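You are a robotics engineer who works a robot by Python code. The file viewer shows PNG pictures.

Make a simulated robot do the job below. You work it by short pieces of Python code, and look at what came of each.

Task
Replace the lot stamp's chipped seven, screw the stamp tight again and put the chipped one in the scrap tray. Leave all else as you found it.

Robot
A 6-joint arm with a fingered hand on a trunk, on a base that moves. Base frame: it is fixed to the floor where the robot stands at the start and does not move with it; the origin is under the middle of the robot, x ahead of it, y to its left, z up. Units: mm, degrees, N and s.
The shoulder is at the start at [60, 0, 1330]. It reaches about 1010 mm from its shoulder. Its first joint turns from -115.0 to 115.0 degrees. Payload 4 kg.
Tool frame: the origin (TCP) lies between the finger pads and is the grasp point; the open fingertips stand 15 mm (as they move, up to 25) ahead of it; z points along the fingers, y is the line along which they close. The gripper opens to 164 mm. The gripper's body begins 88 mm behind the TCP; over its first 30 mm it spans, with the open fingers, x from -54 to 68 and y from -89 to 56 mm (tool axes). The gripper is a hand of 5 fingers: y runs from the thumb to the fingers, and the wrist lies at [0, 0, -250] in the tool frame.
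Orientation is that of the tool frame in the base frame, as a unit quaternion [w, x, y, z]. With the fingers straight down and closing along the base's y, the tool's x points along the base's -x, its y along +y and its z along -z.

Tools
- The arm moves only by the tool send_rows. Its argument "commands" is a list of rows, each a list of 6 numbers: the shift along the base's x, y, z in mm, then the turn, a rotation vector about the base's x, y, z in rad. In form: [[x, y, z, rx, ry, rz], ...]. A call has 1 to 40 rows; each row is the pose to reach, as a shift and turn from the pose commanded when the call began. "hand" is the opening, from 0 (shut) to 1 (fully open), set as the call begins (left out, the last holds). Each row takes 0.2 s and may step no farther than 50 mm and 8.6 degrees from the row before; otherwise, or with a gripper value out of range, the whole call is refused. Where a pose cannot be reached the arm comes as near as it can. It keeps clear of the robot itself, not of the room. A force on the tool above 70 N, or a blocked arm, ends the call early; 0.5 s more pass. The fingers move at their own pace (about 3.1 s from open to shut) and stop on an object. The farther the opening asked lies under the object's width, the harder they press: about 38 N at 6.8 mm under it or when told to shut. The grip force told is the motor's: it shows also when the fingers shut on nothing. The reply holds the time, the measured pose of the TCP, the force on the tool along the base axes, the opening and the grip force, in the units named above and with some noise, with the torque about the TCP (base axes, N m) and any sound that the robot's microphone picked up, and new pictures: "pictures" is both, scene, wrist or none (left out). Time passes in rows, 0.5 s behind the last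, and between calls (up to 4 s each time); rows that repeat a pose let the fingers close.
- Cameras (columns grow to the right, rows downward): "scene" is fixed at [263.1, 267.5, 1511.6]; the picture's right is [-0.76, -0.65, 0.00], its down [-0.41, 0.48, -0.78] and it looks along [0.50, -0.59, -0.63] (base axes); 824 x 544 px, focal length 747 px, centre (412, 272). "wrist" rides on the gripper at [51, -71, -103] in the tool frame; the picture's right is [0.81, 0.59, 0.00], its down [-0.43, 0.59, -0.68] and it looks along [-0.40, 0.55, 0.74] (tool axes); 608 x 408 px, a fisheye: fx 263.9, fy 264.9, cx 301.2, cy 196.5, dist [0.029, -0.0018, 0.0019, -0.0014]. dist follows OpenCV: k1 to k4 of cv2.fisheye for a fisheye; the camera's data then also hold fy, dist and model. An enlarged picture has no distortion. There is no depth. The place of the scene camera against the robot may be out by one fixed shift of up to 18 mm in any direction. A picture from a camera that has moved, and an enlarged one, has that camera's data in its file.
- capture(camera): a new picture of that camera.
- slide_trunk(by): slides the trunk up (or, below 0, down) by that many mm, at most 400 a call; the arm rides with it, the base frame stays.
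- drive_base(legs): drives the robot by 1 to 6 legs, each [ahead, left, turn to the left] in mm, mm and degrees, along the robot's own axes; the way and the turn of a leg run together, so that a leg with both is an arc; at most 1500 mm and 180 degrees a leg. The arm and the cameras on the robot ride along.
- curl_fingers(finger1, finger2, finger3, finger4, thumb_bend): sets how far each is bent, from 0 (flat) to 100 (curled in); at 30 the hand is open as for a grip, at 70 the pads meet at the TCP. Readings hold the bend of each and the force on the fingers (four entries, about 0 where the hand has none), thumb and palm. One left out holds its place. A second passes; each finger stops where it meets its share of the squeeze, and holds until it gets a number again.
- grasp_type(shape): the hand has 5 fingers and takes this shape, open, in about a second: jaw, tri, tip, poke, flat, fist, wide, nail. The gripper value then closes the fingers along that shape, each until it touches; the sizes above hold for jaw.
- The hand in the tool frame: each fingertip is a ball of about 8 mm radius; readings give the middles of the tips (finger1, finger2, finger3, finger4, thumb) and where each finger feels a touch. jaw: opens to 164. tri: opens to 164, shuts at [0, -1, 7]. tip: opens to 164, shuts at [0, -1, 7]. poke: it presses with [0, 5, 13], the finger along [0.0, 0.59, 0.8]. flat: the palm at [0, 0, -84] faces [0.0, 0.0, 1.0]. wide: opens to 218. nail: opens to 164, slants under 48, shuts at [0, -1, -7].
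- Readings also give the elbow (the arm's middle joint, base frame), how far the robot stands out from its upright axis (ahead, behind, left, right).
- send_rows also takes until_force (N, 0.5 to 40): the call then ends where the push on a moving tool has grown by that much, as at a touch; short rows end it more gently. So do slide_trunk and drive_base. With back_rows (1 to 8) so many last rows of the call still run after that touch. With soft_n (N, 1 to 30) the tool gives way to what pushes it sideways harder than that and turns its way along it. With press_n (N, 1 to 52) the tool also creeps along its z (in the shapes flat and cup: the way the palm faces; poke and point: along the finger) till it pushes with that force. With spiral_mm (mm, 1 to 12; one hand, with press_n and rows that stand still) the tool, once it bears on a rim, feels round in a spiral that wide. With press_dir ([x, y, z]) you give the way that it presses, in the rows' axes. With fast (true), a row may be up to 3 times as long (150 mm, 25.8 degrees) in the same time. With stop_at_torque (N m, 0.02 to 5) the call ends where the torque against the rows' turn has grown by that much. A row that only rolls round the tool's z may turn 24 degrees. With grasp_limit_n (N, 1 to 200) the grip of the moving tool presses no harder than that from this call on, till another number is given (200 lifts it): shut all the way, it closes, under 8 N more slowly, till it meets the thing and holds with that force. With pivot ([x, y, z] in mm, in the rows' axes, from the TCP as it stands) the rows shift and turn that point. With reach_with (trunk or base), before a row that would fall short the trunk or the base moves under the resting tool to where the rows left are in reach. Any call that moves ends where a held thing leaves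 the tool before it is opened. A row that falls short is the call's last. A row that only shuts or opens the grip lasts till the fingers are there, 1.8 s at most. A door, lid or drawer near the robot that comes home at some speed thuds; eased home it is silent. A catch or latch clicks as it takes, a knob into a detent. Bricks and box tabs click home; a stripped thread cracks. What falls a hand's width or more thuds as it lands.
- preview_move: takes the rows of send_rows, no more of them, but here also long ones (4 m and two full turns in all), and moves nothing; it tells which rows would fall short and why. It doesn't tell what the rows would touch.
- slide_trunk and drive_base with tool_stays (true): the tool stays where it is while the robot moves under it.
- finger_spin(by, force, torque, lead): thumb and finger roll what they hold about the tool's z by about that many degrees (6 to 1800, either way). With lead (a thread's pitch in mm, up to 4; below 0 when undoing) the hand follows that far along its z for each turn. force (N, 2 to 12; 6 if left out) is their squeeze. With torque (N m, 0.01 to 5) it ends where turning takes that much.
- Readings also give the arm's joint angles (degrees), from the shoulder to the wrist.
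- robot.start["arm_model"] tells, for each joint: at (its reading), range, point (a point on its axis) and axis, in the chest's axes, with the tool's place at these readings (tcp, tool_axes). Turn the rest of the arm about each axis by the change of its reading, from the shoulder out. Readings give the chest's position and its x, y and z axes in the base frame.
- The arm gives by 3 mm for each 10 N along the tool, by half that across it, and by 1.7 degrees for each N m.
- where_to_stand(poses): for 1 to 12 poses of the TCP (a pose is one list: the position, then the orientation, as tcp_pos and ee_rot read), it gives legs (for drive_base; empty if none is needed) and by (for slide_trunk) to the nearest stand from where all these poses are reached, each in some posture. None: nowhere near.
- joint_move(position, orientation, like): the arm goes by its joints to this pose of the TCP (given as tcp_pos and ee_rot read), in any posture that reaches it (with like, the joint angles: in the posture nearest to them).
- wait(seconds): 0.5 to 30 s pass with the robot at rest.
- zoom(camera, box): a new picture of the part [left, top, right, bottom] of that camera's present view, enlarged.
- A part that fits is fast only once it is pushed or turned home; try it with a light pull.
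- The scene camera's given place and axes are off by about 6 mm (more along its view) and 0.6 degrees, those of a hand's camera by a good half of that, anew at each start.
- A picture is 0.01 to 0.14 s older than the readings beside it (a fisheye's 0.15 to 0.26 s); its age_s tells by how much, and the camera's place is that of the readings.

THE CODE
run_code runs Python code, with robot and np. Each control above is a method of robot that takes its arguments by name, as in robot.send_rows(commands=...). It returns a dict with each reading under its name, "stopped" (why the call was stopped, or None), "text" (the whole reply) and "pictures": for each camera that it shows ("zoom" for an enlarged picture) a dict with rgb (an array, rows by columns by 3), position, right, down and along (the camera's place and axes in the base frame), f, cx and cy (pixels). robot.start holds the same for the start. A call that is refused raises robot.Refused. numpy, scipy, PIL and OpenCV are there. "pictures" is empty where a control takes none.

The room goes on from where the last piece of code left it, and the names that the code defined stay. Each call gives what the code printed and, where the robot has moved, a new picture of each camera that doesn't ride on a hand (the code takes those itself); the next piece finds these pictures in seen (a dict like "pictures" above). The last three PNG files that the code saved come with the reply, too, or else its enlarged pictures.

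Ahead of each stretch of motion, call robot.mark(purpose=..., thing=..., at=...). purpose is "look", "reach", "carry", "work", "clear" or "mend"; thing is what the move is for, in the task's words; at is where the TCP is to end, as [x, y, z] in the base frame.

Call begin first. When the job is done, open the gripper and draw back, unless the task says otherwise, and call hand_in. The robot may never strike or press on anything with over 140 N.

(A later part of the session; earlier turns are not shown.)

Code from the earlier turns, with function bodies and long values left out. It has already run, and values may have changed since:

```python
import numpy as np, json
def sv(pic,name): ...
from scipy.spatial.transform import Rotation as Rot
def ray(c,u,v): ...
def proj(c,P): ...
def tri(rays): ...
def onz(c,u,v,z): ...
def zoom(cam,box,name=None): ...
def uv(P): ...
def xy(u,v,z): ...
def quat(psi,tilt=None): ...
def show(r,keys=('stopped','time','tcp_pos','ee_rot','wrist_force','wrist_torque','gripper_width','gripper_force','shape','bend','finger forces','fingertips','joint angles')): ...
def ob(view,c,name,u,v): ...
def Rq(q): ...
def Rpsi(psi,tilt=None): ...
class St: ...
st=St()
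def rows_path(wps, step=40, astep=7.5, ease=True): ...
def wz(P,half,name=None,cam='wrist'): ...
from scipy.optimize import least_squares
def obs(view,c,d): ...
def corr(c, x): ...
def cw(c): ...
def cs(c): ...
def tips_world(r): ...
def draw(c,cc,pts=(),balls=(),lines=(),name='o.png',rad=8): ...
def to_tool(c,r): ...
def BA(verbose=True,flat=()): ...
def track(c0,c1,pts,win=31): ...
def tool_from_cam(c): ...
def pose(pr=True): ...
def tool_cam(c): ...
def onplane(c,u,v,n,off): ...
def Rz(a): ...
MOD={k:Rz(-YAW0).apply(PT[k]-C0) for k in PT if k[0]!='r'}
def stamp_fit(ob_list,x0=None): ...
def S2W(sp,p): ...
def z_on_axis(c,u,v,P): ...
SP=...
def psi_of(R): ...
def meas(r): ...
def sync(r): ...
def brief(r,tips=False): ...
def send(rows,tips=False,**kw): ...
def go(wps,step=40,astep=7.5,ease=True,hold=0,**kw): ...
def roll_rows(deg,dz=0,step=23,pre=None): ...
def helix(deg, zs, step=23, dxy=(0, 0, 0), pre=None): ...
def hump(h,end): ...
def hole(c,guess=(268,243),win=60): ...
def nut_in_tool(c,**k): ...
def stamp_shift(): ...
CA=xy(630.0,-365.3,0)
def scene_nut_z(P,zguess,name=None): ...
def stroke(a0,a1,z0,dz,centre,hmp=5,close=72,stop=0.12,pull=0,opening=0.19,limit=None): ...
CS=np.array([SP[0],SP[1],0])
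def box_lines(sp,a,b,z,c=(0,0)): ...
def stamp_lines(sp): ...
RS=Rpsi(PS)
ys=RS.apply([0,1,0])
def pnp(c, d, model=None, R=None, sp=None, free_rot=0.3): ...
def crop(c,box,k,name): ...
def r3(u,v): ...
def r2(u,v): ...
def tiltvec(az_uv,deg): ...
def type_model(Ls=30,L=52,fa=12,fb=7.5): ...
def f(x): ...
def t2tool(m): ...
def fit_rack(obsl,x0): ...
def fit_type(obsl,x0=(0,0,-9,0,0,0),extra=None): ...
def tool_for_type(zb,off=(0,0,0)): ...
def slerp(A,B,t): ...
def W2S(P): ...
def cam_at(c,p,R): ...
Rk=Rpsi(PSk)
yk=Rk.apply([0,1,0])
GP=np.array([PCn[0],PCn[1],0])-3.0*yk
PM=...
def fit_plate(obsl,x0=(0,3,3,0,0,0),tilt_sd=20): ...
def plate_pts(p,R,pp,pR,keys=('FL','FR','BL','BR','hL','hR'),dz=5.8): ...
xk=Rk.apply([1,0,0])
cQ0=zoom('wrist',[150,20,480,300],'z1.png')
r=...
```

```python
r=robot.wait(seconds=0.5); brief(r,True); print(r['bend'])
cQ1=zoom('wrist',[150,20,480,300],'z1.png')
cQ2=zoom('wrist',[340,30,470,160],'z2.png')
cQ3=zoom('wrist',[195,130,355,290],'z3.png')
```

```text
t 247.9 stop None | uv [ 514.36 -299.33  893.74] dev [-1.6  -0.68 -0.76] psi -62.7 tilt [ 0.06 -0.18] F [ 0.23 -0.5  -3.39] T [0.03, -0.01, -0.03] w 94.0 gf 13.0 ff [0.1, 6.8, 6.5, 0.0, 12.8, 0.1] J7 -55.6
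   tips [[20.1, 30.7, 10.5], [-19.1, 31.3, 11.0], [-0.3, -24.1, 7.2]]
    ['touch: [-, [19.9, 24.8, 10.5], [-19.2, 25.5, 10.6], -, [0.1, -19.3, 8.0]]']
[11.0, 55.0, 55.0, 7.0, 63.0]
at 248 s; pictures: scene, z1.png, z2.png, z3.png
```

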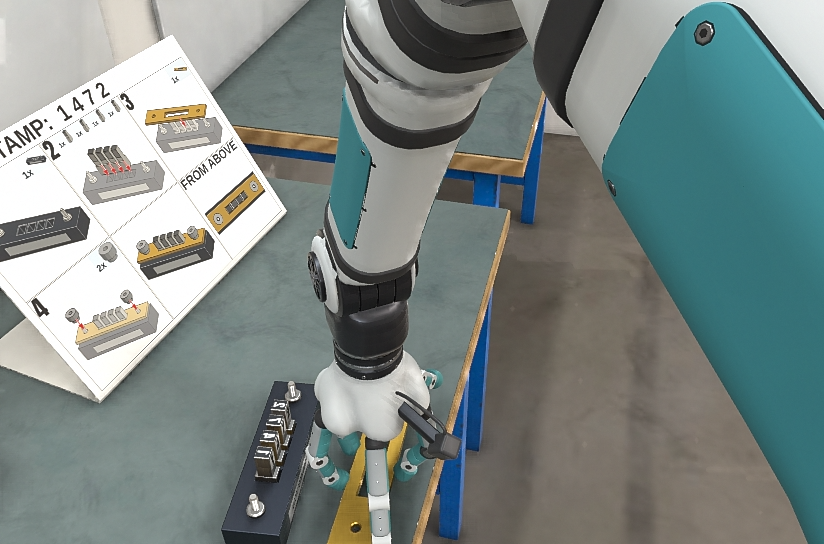

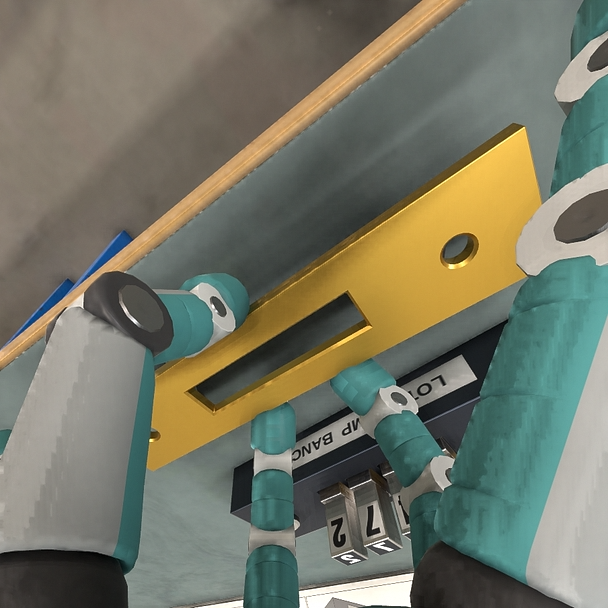

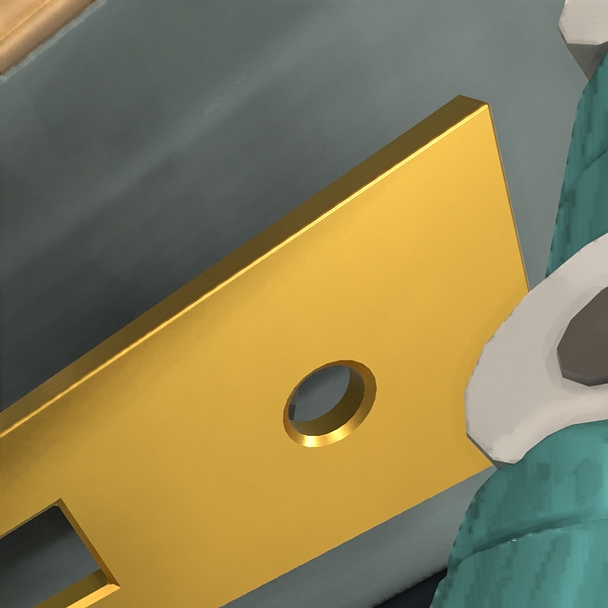

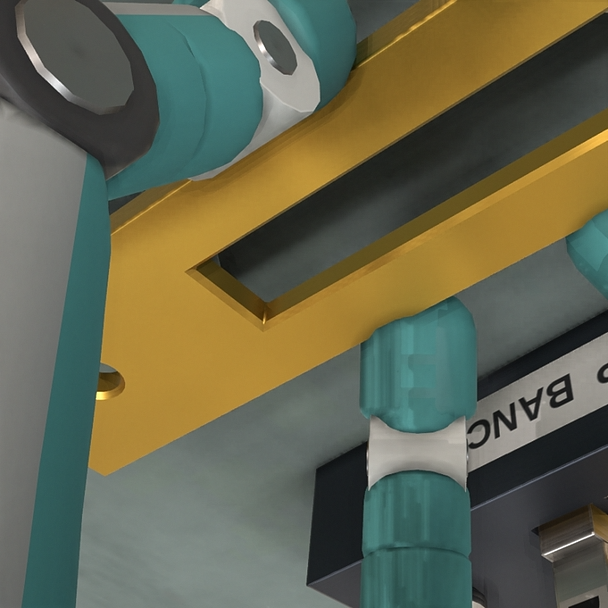

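```python
r=robot.wait(seconds=0.7); brief(r,True); print(r['bend'])
cQ1b=zoom('wrist',[150,20,480,300],'z1.png')
cQ2b=zoom('wrist',[340,30,470,160],'z2.png')
cQ3b=zoom('wrist',[195,130,355,290],'z3.png')
P=[(489,104),(330,403),(60,498),(121,585)]; print(track(cQ2,cQ2b,P,41)-P)
P=[(187,270),(264,330),(105,475)]; print(track(cQ3,cQ3b,P,41)-P)
```

```text
t 248.6 stop None | uv [ 514.28 -299.38  893.62] dev [-1.68 -0.73 -0.88] psi -62.7 tilt [ 0.05 -0.18] F [ 0.23 -0.05 -3.57] T [-0.01, -0.01, 0.03] w 94.0 gf 13.4 ff [0.0, 6.7, 6.4, 0.0, 13.0, 0.0] J7 -55.6
   tips [[19.6, 31.6, 10.5], [-19.7, 31.7, 10.6], [-0.1, -23.1, 7.1]]
    ['touch: [-, [19.6, 24.3, 11.5], [-19.0, 25.6, 10.3], -, [0.2, -19.0, 7.8]]']
[11.0, 55.0, 55.0, 7.0, 63.0]
[[14.66 29.7 ]
 [ 5.   19.06]
 [11.08 18.18]
 [ 8.37 13.07]]
[[ 10.68  14.94]
 [ 10.09  10.43]
 [  2.93 -24.32]]
at 249 s; pictures: scene, z1.png, z2.png, z3.png
```

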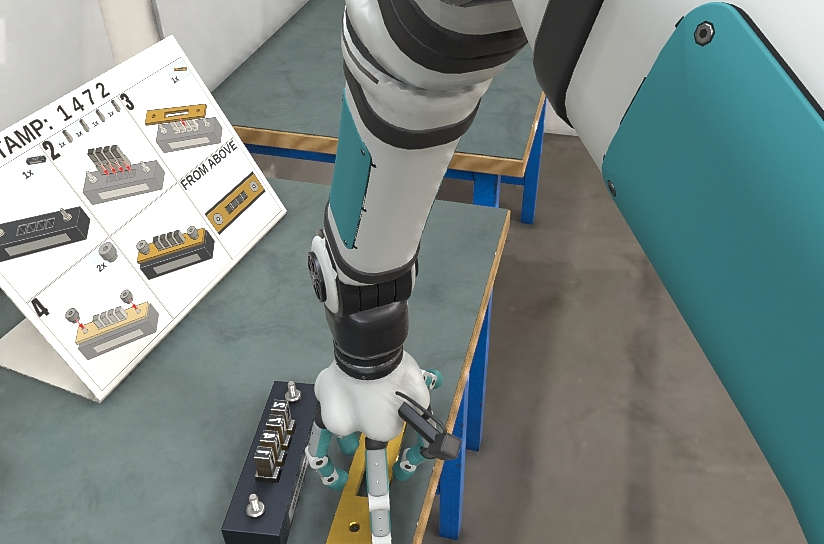

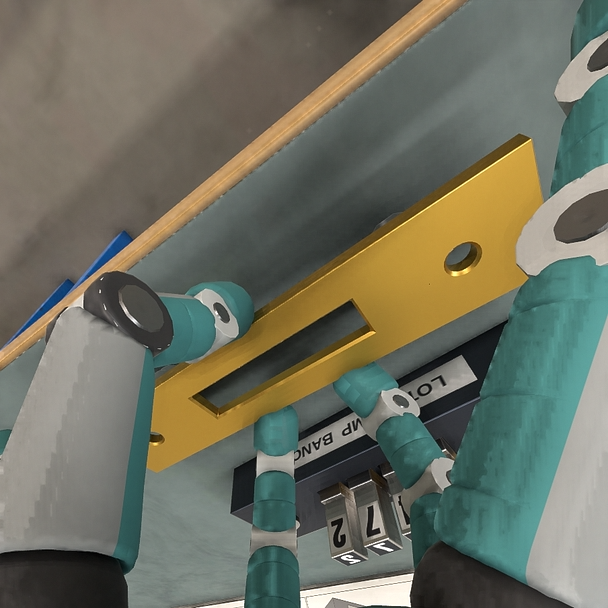

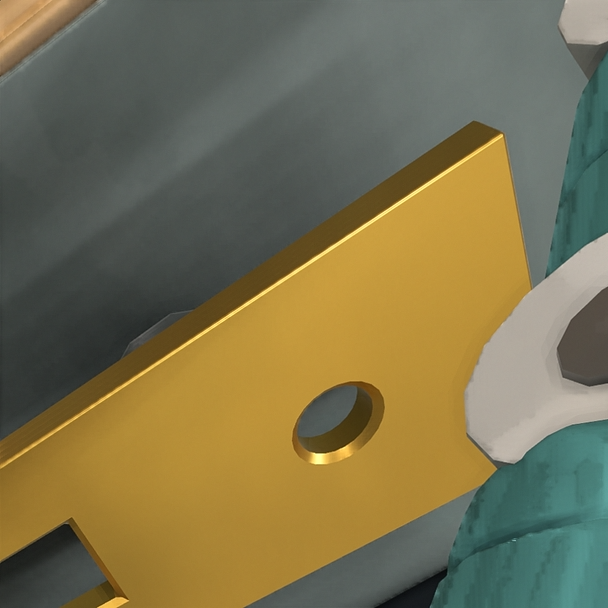

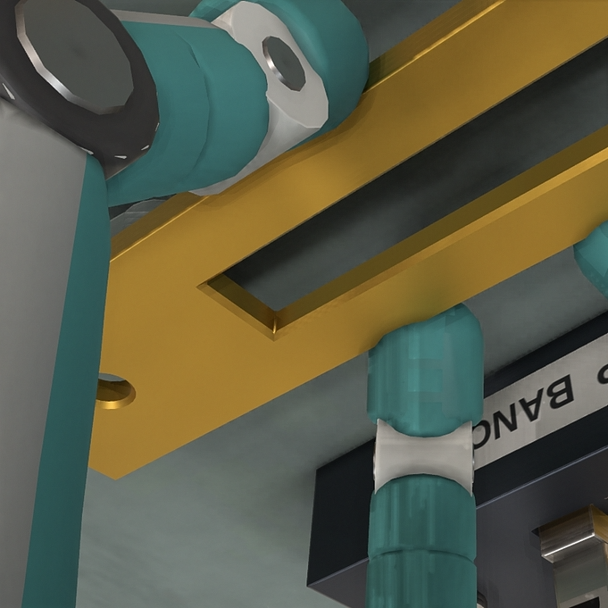

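```python
pp,pR=fit_plate([(cQ1b,dict(FL=(532,138),BR=(157,472),sFL=(353,298),sFR=(189,397),sBR=(218,418),sBL=(376,333),hL=(463,258),hR=(155,439))),(cQ2b,dict(FL=(504,134),hL=(338,422),sFL=(73,517),sBL=(129,600))),(cQ3b,dict(BR=(116,479),sFR=(197,286),sBR=(274,341)))],x0=(0,3,6,4,0,0))
for k,v in plate_pts(st.mp,st.mR,pp,pR).items(): print(k,v)
print(r['fingertips'])
```

```text
plate top in tool [ 0.57  2.91  3.56  3.26  0.4  -1.33] sd [0.06 0.08 0.11 0.43 0.13 0.08] rms 0.79
[-0.1  0.5  0.2  0.6 -0.1 -0.  -0.5  1.2 -0.4  0.9  0.1 -1.1 -0.3  1.3
 -1.7 -1.2  0.2 -1.1 -0.4  1.9  0.3  0.1  0.1 -1.2  0.6  0.8  0.8 -0.1
 -0.3 -1.2  0.2  0. ]
FL [ 490.42 -205.26  885.91]
FR [ 500.11 -394.41  885.05]
BL [ 533.6  -203.04  883.49]
BR [ 543.28 -392.19  882.63]
hL [ 513.17 -226.92  884.6 ]
hR [ 520.53 -370.53  883.94]
[[106.9, -35.1, -7.3], [19.6, 31.6, 10.5], [-19.7, 31.7, 10.6], [-110.4, -35.5, -7.9], [-0.1, -23.1, 7.1]]
at 249 s; pictures: none, as the robot has not moved
```

```python
RP=RS*pR.inv(); pH=CS+[0,0,931]-RP.apply(pp); print(uv(pH))
p=st.p.copy()
r=go([(p+[0,0,40],slerp(st.R,RP,0.2)),(xy(545,-297,953),slerp(st.R,RP,0.5)),(pH+xy(-12,0,17),RP),(pH+[0,0,9],RP),(pH,RP)],step=16,hold=1,tips=True)
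cR1=zoom('wrist',[150,20,480,300],'z1.png')
cR2=zoom('wrist',[320,30,470,180],'z2.png')
s=zoom('scene',[190,350,390,544],'z3.png'); sR=s
```

```text
[ 617.7  -294.68  934.39]
t 251.1 stop None | uv [ 617.01 -296.15  932.2 ] dev [-0.69 -1.47 -2.19] psi -58.1 tilt [3.4  0.38] F [ 0.32 -0.26 -2.8 ] T [0.01, 0.02, 0.04] w 94.0 gf 13.1 ff [0.1, 6.6, 6.4, 0.1, 13.1, 0.0] J7 -57.2
   tips [[19.6, 31.6, 10.5], [-19.7, 31.7, 10.6], [-0.1, -23.1, 7.1]]
    ['touch: [-, [19.9, 25.5, 11.2], [-18.6, 26.3, 10.3], -, [0.0, -18.0, 7.6]]']
at 251 s; pictures: scene, z1.png, z2.png, z3.png
```

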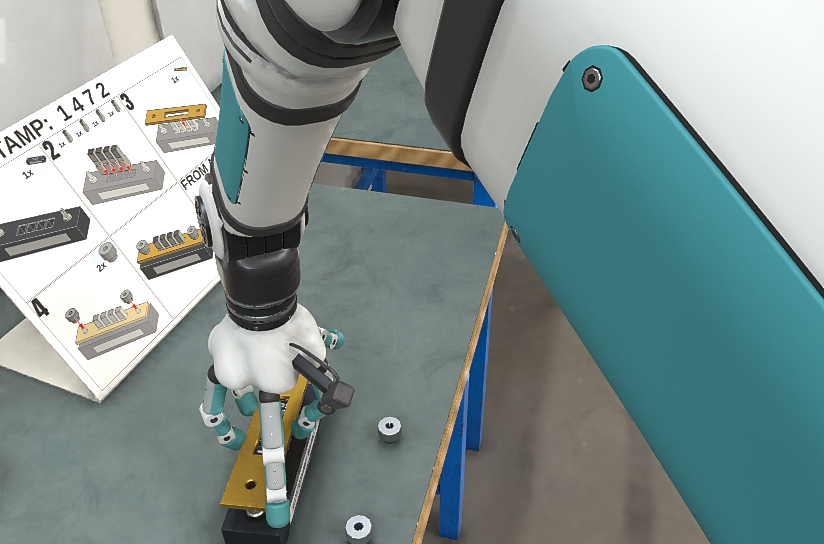

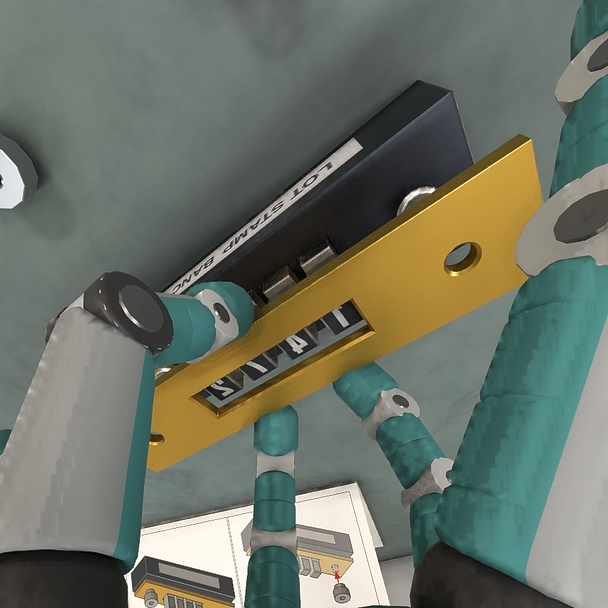

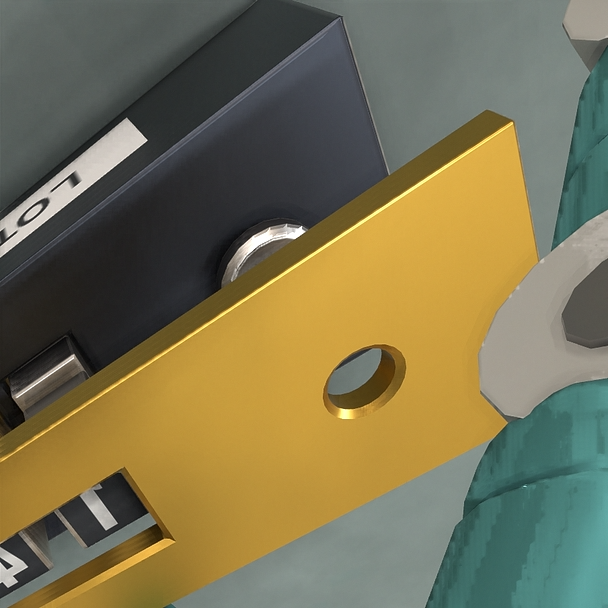

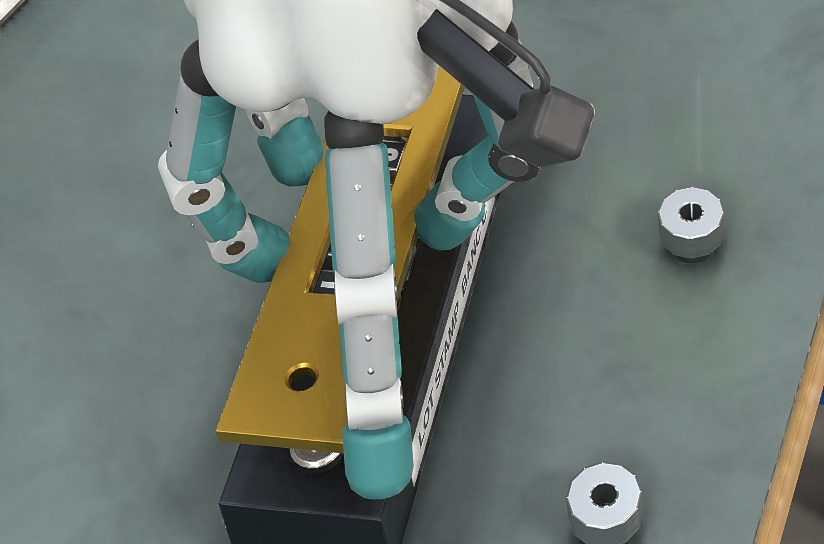

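```python
cR3=zoom('wrist',[235,130,375,270],'z1.png')
sR2=zoom('scene',[205,440,305,544],'z2.png')
```

```text
at 251 s; pictures: z1.png, z2.png
```

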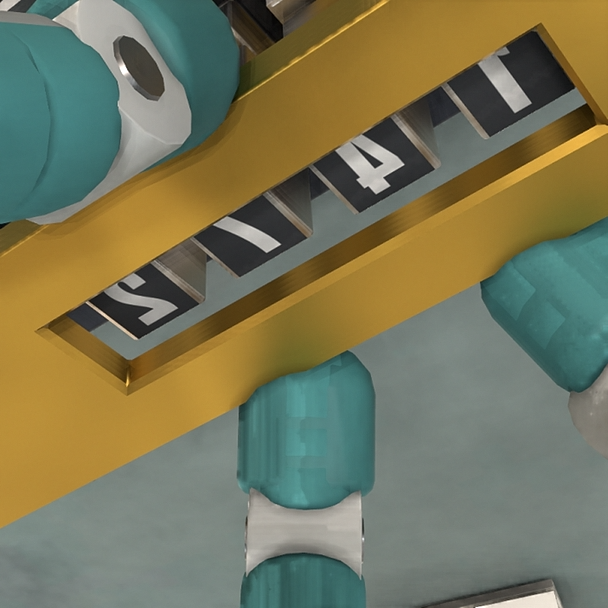

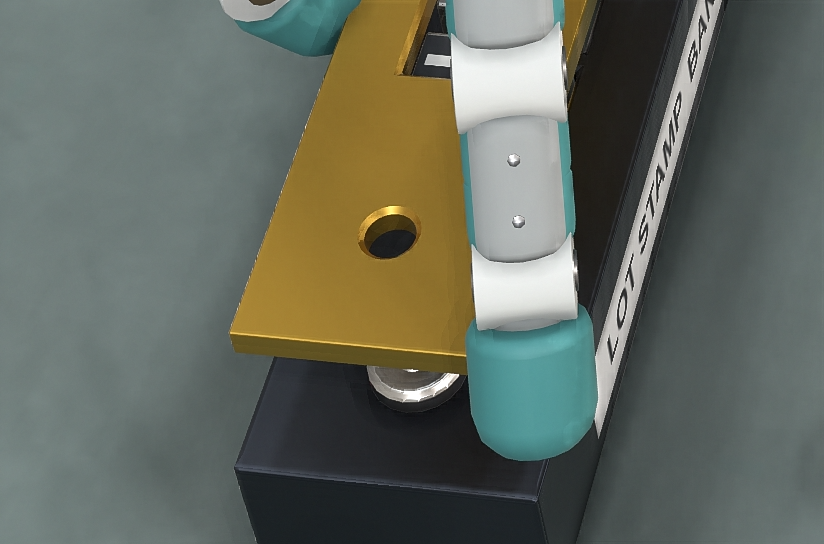

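```python
def joint_plate(wst,wpl,spl,pp0,pR0):
    # unknown: tool pose (6), plate in tool (6)
    def parts(x):
        R=Rot.from_rotvec(np.radians(x[3:6]))*st.mR; p=x[:3]; q=x[6:9]; Q=Rot.from_rotvec(np.radians(x[9:12]))*pR0
        return p,R,q,Q
    def f(x):
        p,R,q,Q=parts(x); res=[]
        for c,d in wst:
            ct=tool_cam(c)
            for k,o in d.items(): res+=list(proj(ct,R.inv().apply(S2W(SP,MOD[k])-p))-o)
        for c,d in wpl:
            ct=tool_cam(c)
            for k,o in d.items(): res+=list(proj(ct,q+Q.apply(t2tool(np.array(PM[k]))))-o)
        for c,d in spl:
            cc=cs(c)
            for k,o in d.items(): res+=list((proj(cc,p+R.apply(q+Q.apply(t2tool(np.array(PM[k])))))-o)*0.7)
        return np.concatenate([res,x[3:6]/0.3*1.5,x[9:12]/1.0*1.5])
    s=least_squares(f,np.concatenate([st.mp,np.zeros(3),pp0,np.zeros(3)])); p,R,q,Q=parts(s.x)
    print('tool vs meas',uv(p-st.mp),s.x[3:6],'plate in tool',q,s.x[9:],'rms %.2f'%np.sqrt((s.fun[:-6]**2).mean())); print(np.round(s.fun[:-6],0))
    out={k:W2S(p+R.apply(q+Q.apply(t2tool(np.array(PM[k]))))) for k in ('hL','hR','FL','BL')}
    print(out); return out,(p,R,q,Q)
out,_=joint_plate([(cR2,dict(btFL=(343,16),ltL=(147,141),lbL=(125,118))),(cR1,dict(bbFL=(419,80))),(cR3,dict(t2BR=(137,339),t2BL=(204,301),t7BR=(239,277),t7BL=(311,235),t4BR=(357,213),t4BL=(440,165),t1BR=(486,139)))],
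 [(cR1,dict(BR=(157,472))),(cR2,dict(FL=(514,122),hL=(364,381),sFL=(124,466),sBL=(175,542))),(cR3,dict(sFR=(35,331),sBR=(128,395),sFL=(540,23)))],
 [(sR2,dict(hL=(389,232),BL=(229,333),sBL=(393,75))),(sR,dict(sFR=(411,128)))],pp,pR)
```

```text
tool vs meas [0.21 1.37 1.4 ] [-0.36 -0.07  0.18] plate in tool [0.5  3.   3.84] [ 0.7  -0.21  0.05] rms 1.53
[-1. -1.  1.  0.  2. -2. -1. -1. -1.  0. -1. -1.  0.  3.  4.  2. -2.  0.
 -1.  0. -2.  1.  0.  0. -1. -1. -1.  1.  2.  0.  0. -3.  2.  0. -1. -1.
  3. -1.  0. -2. -0. -2.  0. -2. -0. -4.]
{'hL': array([ -0.42,  71.8 , 929.73]), 'hR': array([ -0.34, -72.  , 930.14]), 'FL': array([-22.09,  94.58, 929.92]), 'BL': array([ 21.21,  94.61, 929.41])}
at 251 s; pictures: none, as the robot has not moved
```

```python
rows=[list(0.35*ys+[0,0,-z])+[0,0,0] for z in (1.5,3,4.5,6,8,10.5,12.5,14,15.5,17,19.5,22,25,27,29,30.5,32,33.5,35)]
r=send(rows,until_force=4,tips=True)
cR1=zoom('wrist',[150,20,480,300],'z1.png')
s=zoom('scene',[190,350,390,544],'z3.png'); sR=s
```

```text
t 255.2 stop stopped in row 18: the force on the tool changed by as much as was asked; the commanded pose now lies on the row's line, as far along as the tool got | uv [ 618.72 -295.18  901.72] dev [0. 0. 0.] psi -58.2 tilt [3.4  0.44] F [ 0.77 -0.48 -1.7 ] T [0.0, -0.03, -0.01] w 93.9 gf 10.5 ff [0.0, 5.9, 5.2, 0.1, 9.6, 0.1] J7 -57.4
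   tips [[19.6, 30.0, 11.7], [-18.6, 30.4, 9.6], [-0.7, -25.5, 8.6]]
    ['touch: [-, [19.6, 23.6, 11.0], [-19.4, 24.2, 10.0], -, [-0.2, -19.9, 8.8]]', "stopped in row 18: the force on the tool changed by as much as was asked; the commanded pose now lies on the row's line, as far along as the tool got"]
at 255 s; pictures: scene, z1.png, z3.png
```

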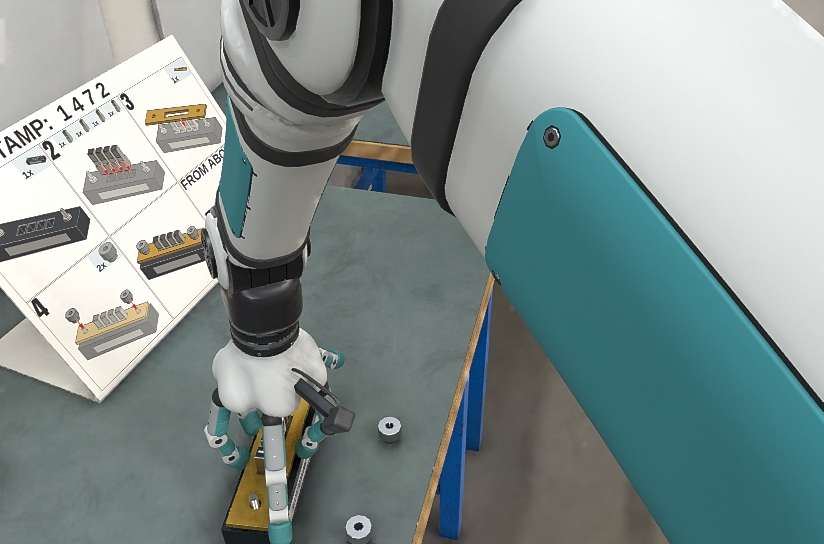

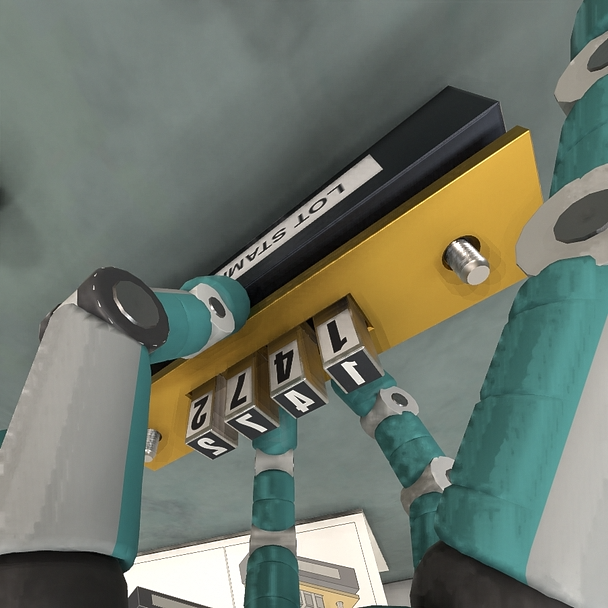

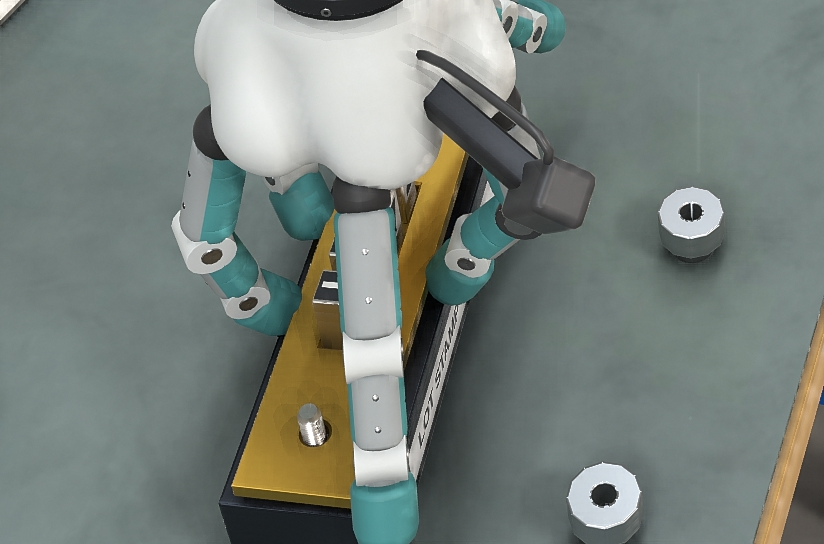

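```python
nA=onz(cs(sR),692,211,872.1); nB=onz(cs(sR),603,494,872.1); print(uv(nA),uv(nB))
robot.mark(purpose='clear',thing='clamp plate',at=[float(a) for a in st.p+[0,0,45]])
r=send([[0]*6,[0,0,6,0,0,0],[0,0,22,0,0,0],[0,0,42,0,0,0]],hand=0.42,grasp_limit_n=10)
GA=np.array([nA[0],nA[1],0]); Rn=Rpsi(-62)
robot.mark(purpose='reach',thing='right nut on the bench',at=[float(a) for a in GA+[0,0,874.5]])
r=go([(xy(595,-312,953),slerp(st.R,Rn,0.3)),(xy(535,-354,943),slerp(st.R,Rn,0.9)),(GA+xy(2,0,915),Rn),(GA+[0,0,890],Rn),(GA+[0,0,874.5],Rn)],step=22,hold=1,hand=0.22,tips=True); st.psi=-62
print(r['bend'])
st.c=zoom('wrist',[235,120,385,270],'z2.png'); print(nut_in_tool(st.c))
s=zoom('scene',[190,350,390,544],'z3.png'); sS=s
```

```text
[ 520.02 -364.66  872.1 ] [ 516.19 -239.16  872.1 ]
t 257.7 stop None | uv [ 616.8  -295.24  944.59] dev [-1.92 -0.07  0.87] psi -58.1 tilt [3.49 0.33] F [-0.83 -1.04 -0.1 ] T [0.01, -0.05, -0.03] w 68.3 gf 0.1 ff [0.1, 0.0, 0.0, 0.0, 0.0, 0.1] J7 -57.1
t 260.1 stop None | uv [ 518.56 -363.4   873.09] dev [-1.46  1.26 -1.41] psi -61.8 tilt [ 0.1  -0.13] F [0.62 0.37 0.8 ] T [0.01, -0.02, -0.01] w 36.6 gf 0.1 ff [0.1, 0.0, 0.0, 0.0, 0.1, 0.1] J7 -60.0
   tips [[15.6, 21.2, 6.4], [-15.3, 21.4, 7.1], [-0.1, -26.3, 7.3]]
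[0.0, 61.0, 61.0, 0.0, 61.0]
(array([268, 258]), 0.91, array([0.21, 0.15, 2.14]))
at 260 s; pictures: scene, z2.png, z3.png
```

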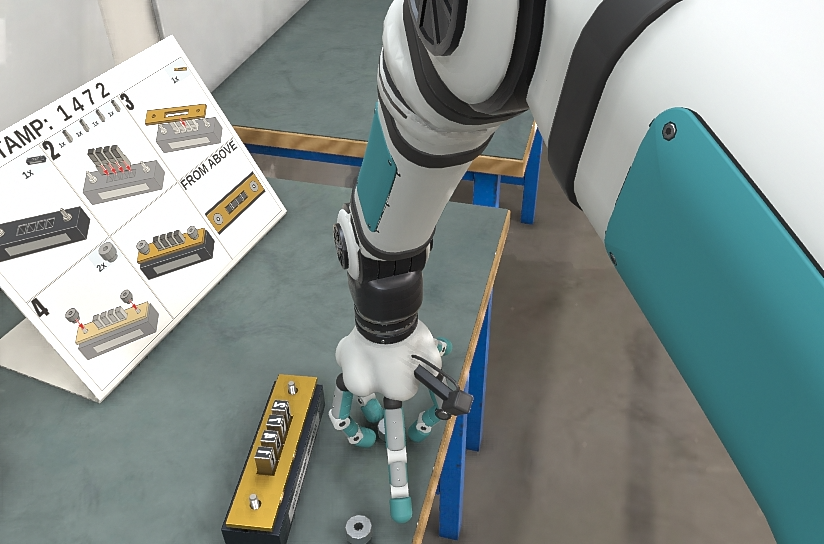

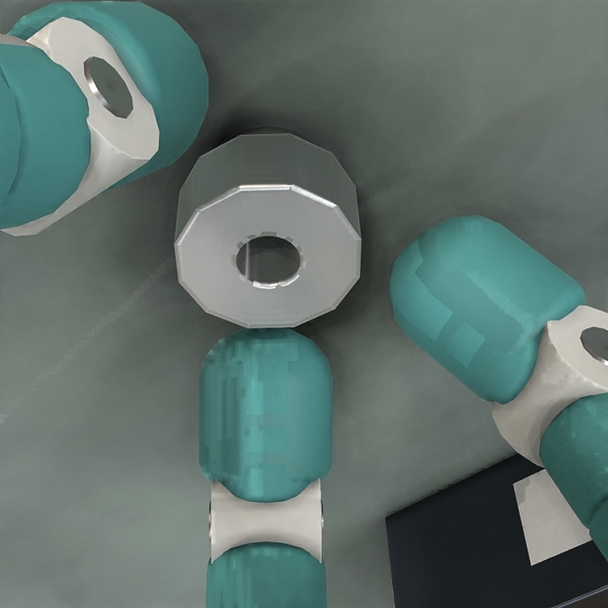

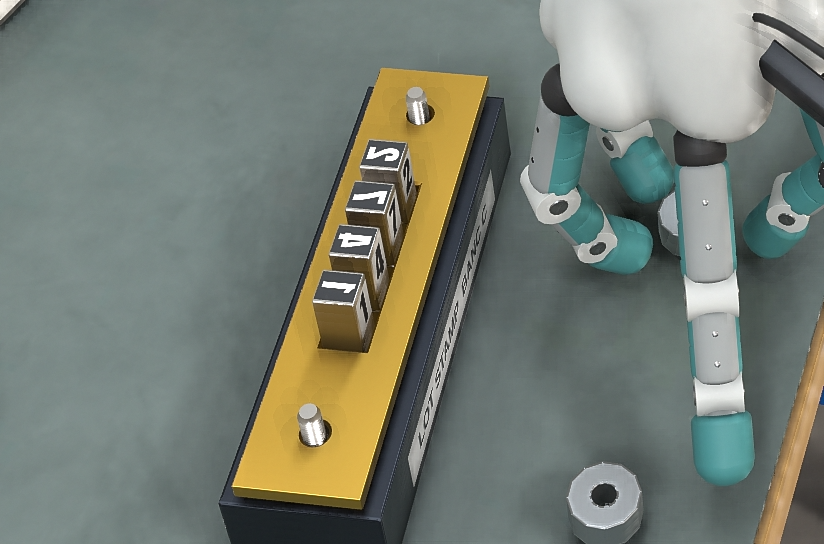

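```python
r=robot.curl_fingers(finger2=72,finger3=72,thumb_bend=68); brief(r,True)
st.c=zoom('wrist',[235,120,385,270],'z1.png'); print(nut_in_tool(st.c))
robot.mark(purpose='carry',thing='right nut, onto its stud',at=[float(a) for a in CA+[0,0,926]])
if r['gripper_force']>2.5:
    p=st.p.copy()
    pre=[[0,0,3,0,0,0],[0,0,12,0,0,0]]
    rows,_,_=rows_path([(p+[0,0,30],Rpsi(-58)),(xy(535,-365,940),Rpsi(-35)),(xy(590,-365,953),Rpsi(5)),(CA+[0,0,948],Rpsi(32)),(CA+[0,0,938],Rpsi(38))],step=22,astep=8)
    rows=pre+[w for w in rows if w[2]>16]
    r=send(rows+[rows[-1]],tips=True); st.psi=38
    cA1=zoom('wrist',[235,100,385,250],'z2.png')
    sA1=zoom('scene',[240,345,340,415],'z3.png')
```

```text
t 261.4 stop None | uv [ 517.98 -363.3   874.82] dev [-2.04  1.36  0.32] psi -61.8 tilt [ 0.13 -0.21] F [-0.04 -0.24  0.24] T [-0.03, 0.0, 0.02] w 98.0 gf 2.9 ff [0.0, 1.2, 1.6, 0.0, 3.5, 0.0] J7 -59.9
   tips [[10.4, 16.1, 7.7], [-11.5, 17.2, 7.6], [-0.2, -16.7, 9.1]]
    ['touch: [-, [6.9, 10.2, 7.8], [-8.8, 11.4, 8.2], -, [-0.8, -10.9, 9.3]]']
(array([267, 257]), 0.91, array([0.11, 0.08, 2.35]))
t 264.9 stop None | uv [ 628.59 -365.5   937.29] dev [-1.41 -0.2  -0.71] psi 38.0 tilt [ 0.1  -0.16] F [ 0.15 -0.85 -0.4 ] T [-0.01, -0.01, 0.0] w 99.2 gf 6.0 ff [0.0, 3.8, 2.3, 0.1, 5.7, 0.0] J7 -151.9
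   tips [[12.7, 18.9, 9.4], [-14.3, 19.0, 10.1], [-0.1, -11.1, 5.8]]
    ['touch: [-, [10.4, 14.3, 9.4], [-8.3, 14.0, 9.1], -, [0.0, -5.9, 7.5]]']
at 265 s; pictures: scene, z1.png, z2.png, z3.png
```

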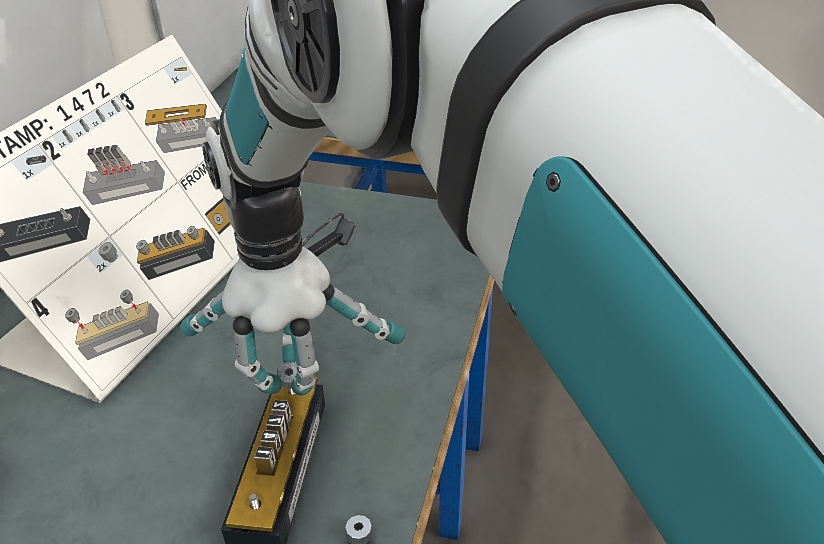

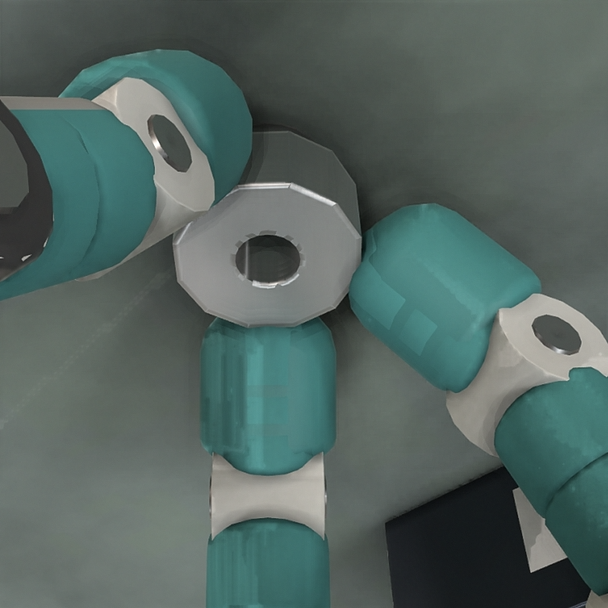

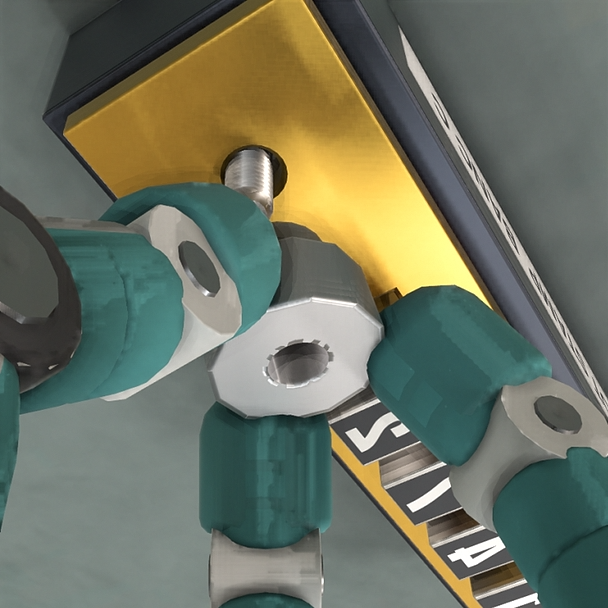

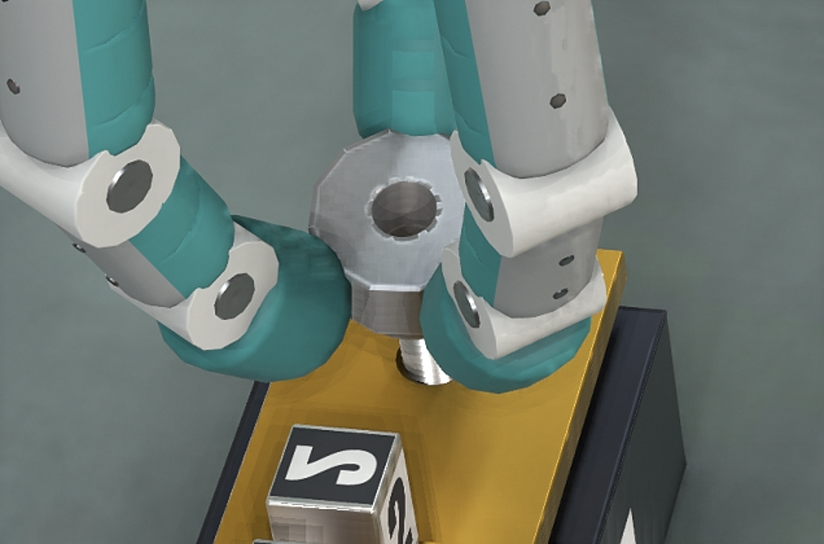

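```python
cA2=zoom('wrist',[275,135,350,210],'z1.png')
```

```text
at 265 s; pictures: z1.png
```

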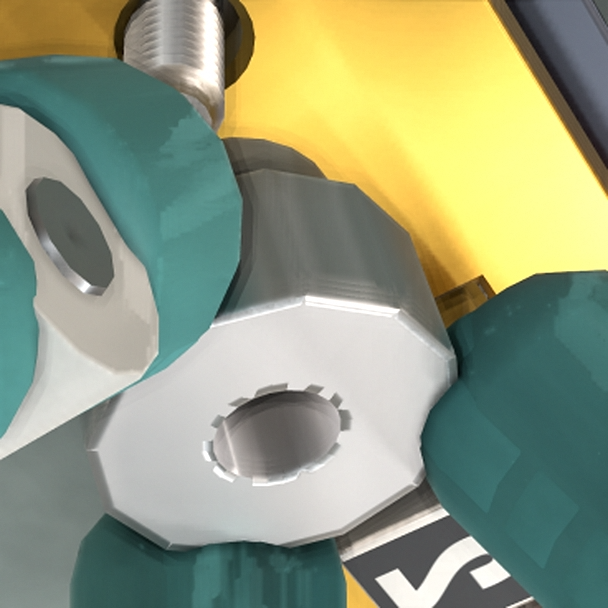

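```python
def nut_model(k,ph,Rn_=12.95,Hh=12.0):
    if k=='c': return np.zeros(3)
    i=int(k[1:]); a=np.radians(ph+30*i); return np.array([Rn_*np.cos(a),Rn_*np.sin(a),Hh if k[0]=='b' else 0.3])
def fit_nut(obsl,Rn_=12.95):
    best=None
    for ph in (-90,-60,-30):
        def f(x):
            Rr=Rot.from_rotvec(np.radians([x[3],x[4],0])); res=[]
            for c,d in obsl:
                for k,q in d.items(): res+=list(proj(tool_cam(c),x[:3]+Rr.apply(nut_model(k,x[5],Rn_,x[6])))-q)
            return np.array(res+[(x[6]-12)/0.5])
        s=least_squares(f,[0,0,3,0,0,ph,12])
        if best is None or s.cost<best.cost: best=s
    s=best; cov=np.linalg.inv(s.jac.T@s.jac)*max(2.0,(s.fun**2).mean()); Rr=Rot.from_rotvec(np.radians([s.x[3],s.x[4],0]))
    print('nut top in tool',s.x,'sd',np.sqrt(np.diag(cov)),'rms %.2f'%np.sqrt((s.fun**2).mean()),'bottom',s.x[:3]+Rr.apply([0,0,20])); print(np.round(s.fun,0)); return s.x[:3],Rr
print('upright check'); fit_nut([(st.c,dict(c=(268,259),t0=(291,183),t1=(335,204),t2=(361,238),t6=(243,327),t7=(199,309),t8=(176,275),t9=(174,233),t11=(242,184),b0=(289,131),b1=(331,150),b2=(356,183)))])
npos,nR=fit_nut([(cA2,dict(c=(277,433),t0=(305,298),t1=(398,311),t2=(457,365),t7=(168,549),t8=(108,513),t9=(87,448),t11=(212,325),b0=(266,170),b1=(354,184),b2=(411,233)))])
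p,R=pnp(cA1,dict(btFR=(43,118),t2BR=(330,422),t2BL=(366,465),t7BR=(383,487),t7BL=(420,524),t4BR=(432,544),t4BL=(466,584),lbR=(398,25)) if False else dict(t2FR=(330,422),t2FL=(366,465)))
```

```text
upright check
nut top in tool [ -0.64   0.91   3.25  -0.52   0.13 -38.86  12.78] sd [0.4  0.55 0.84 1.08 0.71 0.5  0.47] rms 1.80 bottom [-0.6   1.09 23.25]
[-2.  0.  2. -1.  2. -1. -2.  1. -0. -2.  3. -2. -0.  1. -1.  5. -2. -2.
  2. -1.  1.  0. -2.  2.  2.]
nut top in tool [  0.61   7.12   3.59  12.92  -4.2  -47.82  12.69] sd [0.32 0.5  0.68 0.87 0.49 0.45 0.31] rms 2.83 bottom [-0.84  2.65 23.03]
[ 2.  7.  3.  0.  3.  2. -2. -5. -1. -1. -1. -3.  3.  1. -7. -2.  1. -1.
  1.  1. -3.  1.  1.]
pnp uv [ 614.16 -369.19  945.75] vs meas [-14.43  -3.68   8.46] rot [ 0.01  0.01 -0.04] rms 0.62
at 265 s; pictures: none, as the robot has not moved
```

```python
p,R=pnp(cA1,dict(btBR=(43,118),bbBR=(68,28),lbR=(398,25),ltR=(409,70),t2BR=(330,422),t2BL=(366,465),t7BR=(383,487),t7BL=(420,524),t4BR=(432,544),t4BL=(466,584)))
top=p+R.apply(npos); bot=p+R.apply(npos+nR.apply([0,0,20])); print('top',W2S(top),'bottom',W2S(bot))
print('tri top',W2S(tri([ray(cam_at(cA2,p,R),277,433),ray(cs(sA1),404,209)])[0]))
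cc=cs(sS); print('studs',W2S(onz(cc,414,92,909.7)),W2S(onz(cc,308,411,909.7)))
print('tri stud hole',W2S(onz(cam_at(cA1,p,R),254,175,897.1)))
ln=[[p+R.apply(npos+nR.apply(nut_model(l+str(i),-47.8,12.95,12.7))) for i in range(13)] for l in 'tb']
draw(sA1,cs(sA1),lines=ln,name='z3.png')
```

```text
pnp uv [ 630.15 -361.99  940.08] vs meas [1.56 3.51 2.79] rot [ 0.14  0.77 -0.68] rms 3.33
top [ -0.82 -61.76 936.55] bottom [  0.77 -66.   917.06]
tri top [ -2.3  -63.01 937.1 ]
studs [  0.3  -72.24 909.7 ] [  0.45  71.76 909.7 ]
tri stud hole [  0.3 -71.5 897.1]
at 265 s; pictures: z3.png
```

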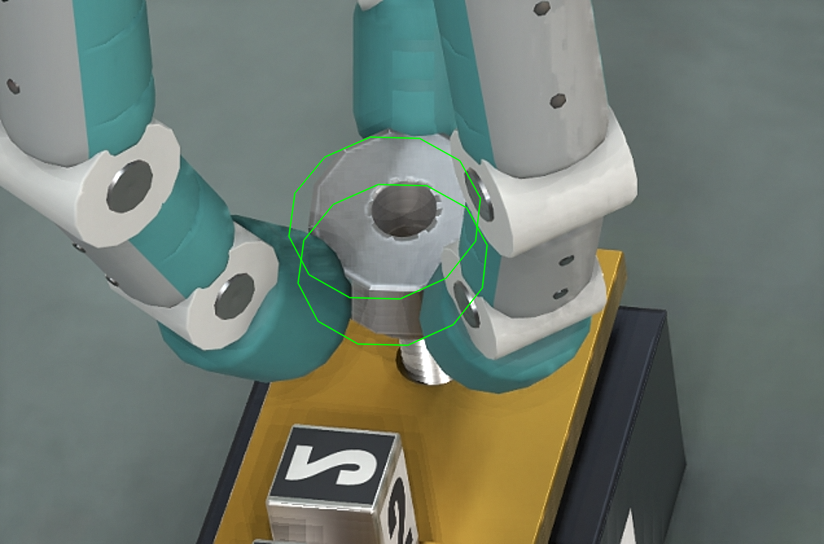

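```python
top_now=S2W(SP,[-2.2,-63.2,936.8]); p_now=top_now-st.mR.apply(npos)
Rg=Rpsi(38)*nR.inv(); p_g=S2W(SP,[0.2,-72.1,933.3])-Rg.apply(npos)
dR=Rg*st.mR.inv(); print(uv(p_g-p_now),np.degrees(dR.as_rotvec()))
r=go([(st.p+p_g-p_now,dR*st.R)],step=5,astep=5,hold=1,tips=True)
cA1=zoom('wrist',[235,100,385,250],'z2.png')
cA2=zoom('wrist',[275,135,350,210],'z1.png')
sA1=zoom('scene',[240,345,340,415],'z3.png')
```

```text
[ 3.9  -9.07 -5.26] [ 7.7  11.42  0.05]
t 266.0 stop None | uv [ 632.69 -375.09  934.15] dev [-1.21 -0.72  1.41] psi 37.5 tilt [-6.4  11.86] F [-0.45  0.22 -1.1 ] T [0.01, 0.0, -0.02] w 99.2 gf 5.6 ff [0.0, 3.7, 2.2, 0.1, 5.7, 0.0] J7 -153.7
   tips [[12.7, 18.9, 9.4], [-14.3, 19.0, 10.1], [-0.1, -11.1, 5.8]]
    ['touch: [-, [9.7, 14.0, 8.9], [-9.1, 14.0, 8.9], -, [0.1, -6.1, 7.5]]']
at 266 s; pictures: scene, z2.png, z1.png, z3.png
```

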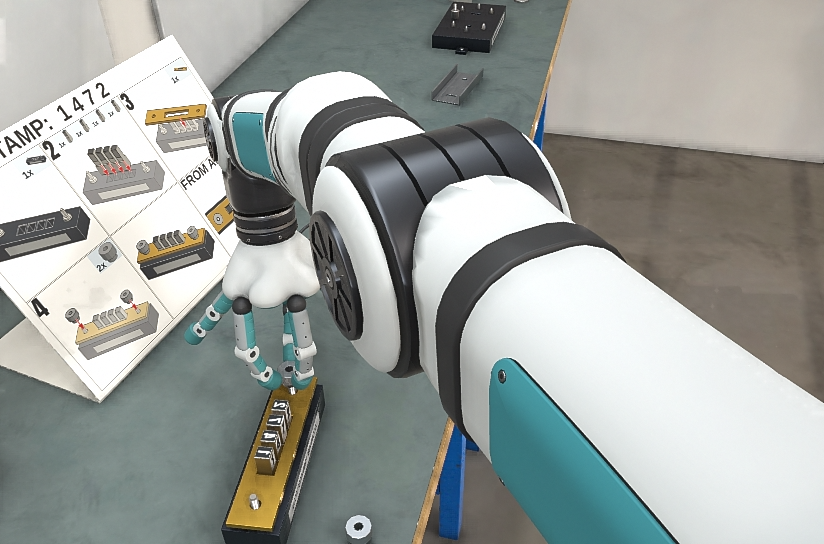

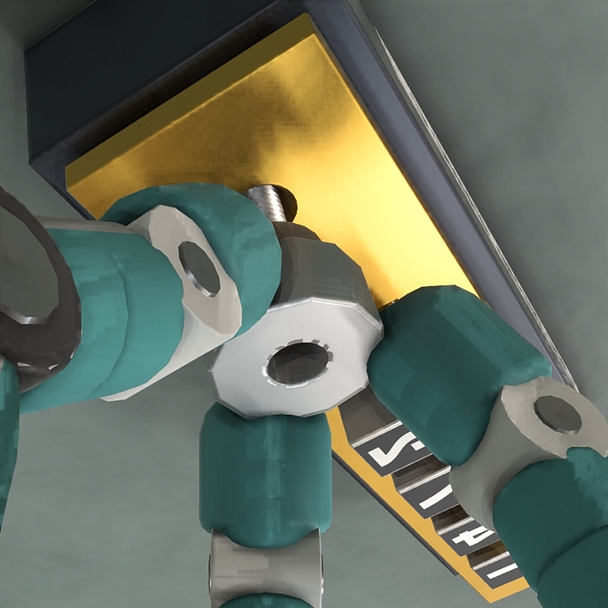

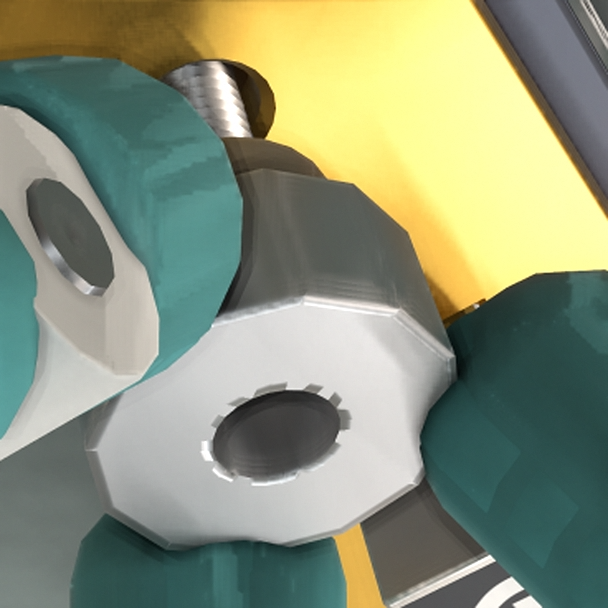

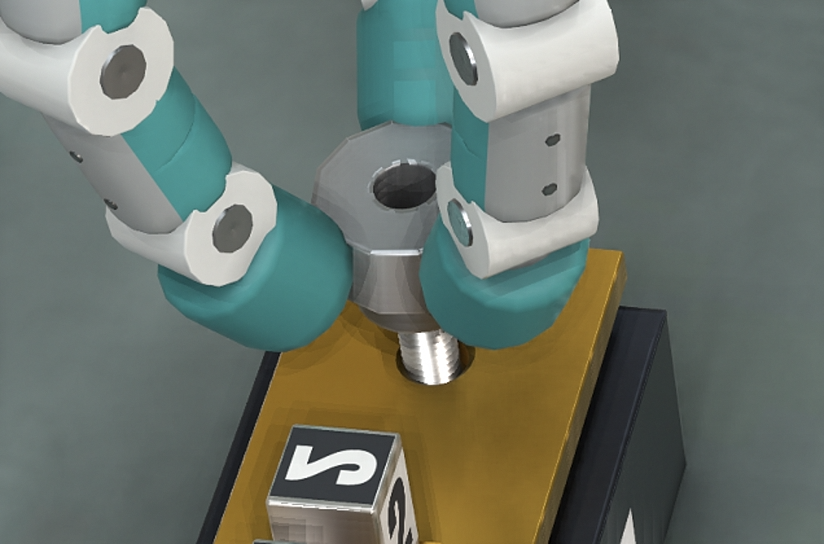

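```python
p,R=pnp(cA1,dict(btBR=(28,165),bbBR=(24,50),btBL=(458,574),t2BR=(356,446),t2BL=(381,476),t7BR=(398,492),t7BL=(422,520),t4BR=(437,534),t4BL=(456,557),t1BR=(470,572)))
cw2=cam_at(cA2,p,R); cw1=cam_at(cA1,p,R); cc=cs(sA1)
top=p+R.apply(npos); bot=p+R.apply(npos+nR.apply([0,0,20])); print('top',W2S(top),'bottom',W2S(bot))
P,e=tri([ray(cw2,277,433),ray(cc,405,184)]); print('tri top',W2S(P),e)
P2,e=tri([ray(cw2,220,100),ray(cc,436,360)]); print('tri plate hole',W2S(P2),e)
print('plate corners',W2S(onz(cw1,67,190,897.1)),W2S(onz(cw1,316,31,897.1)),W2S(onz(cc,624,251,897.1)), 'tri FR',W2S(tri([ray(cw1,316,31),ray(cc,624,251)])[0]))
def circ(C,r_,n=24): return [C+r_*np.array([np.cos(t),np.sin(t),0]) for t in np.linspace(0,2*np.pi,n+1)]
SA=S2W(SP,[0.2,-72.1,0])
ln=[circ(SA+[0,0,897.1],3.8),circ(SA+[0,0,909.7],3.8),circ(SA+[0,0,P[2]],12.7),circ(SA+[0,0,P[2]],4.3),circ(SA+[0,0,P[2]-20],8.3)]
draw(sA1,cc,lines=ln,name='z3.png'); draw(cA2,cw2,lines=ln,name='z1.png')
```

```text
pnp uv [ 633.43 -371.5   931.37] vs meas [ 0.74  3.6  -2.78] rot [-0.12 -0.77  0.29] rms 2.19
top [  0.87 -71.07 929.45] bottom [  1.21 -71.19 909.45]
tri top [  0.04 -73.21 930.67] [0.13, 0.13]
tri plate hole [ -1.39 -71.82 896.63] [0.42, 0.42]
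plate corners [ 21.42 -94.3  897.1 ] [-22.18 -94.68 897.1 ] [-22.9  -94.82 897.1 ] tri FR [-22.54 -94.8  897.14]
at 266 s; pictures: z3.png, z1.png
```

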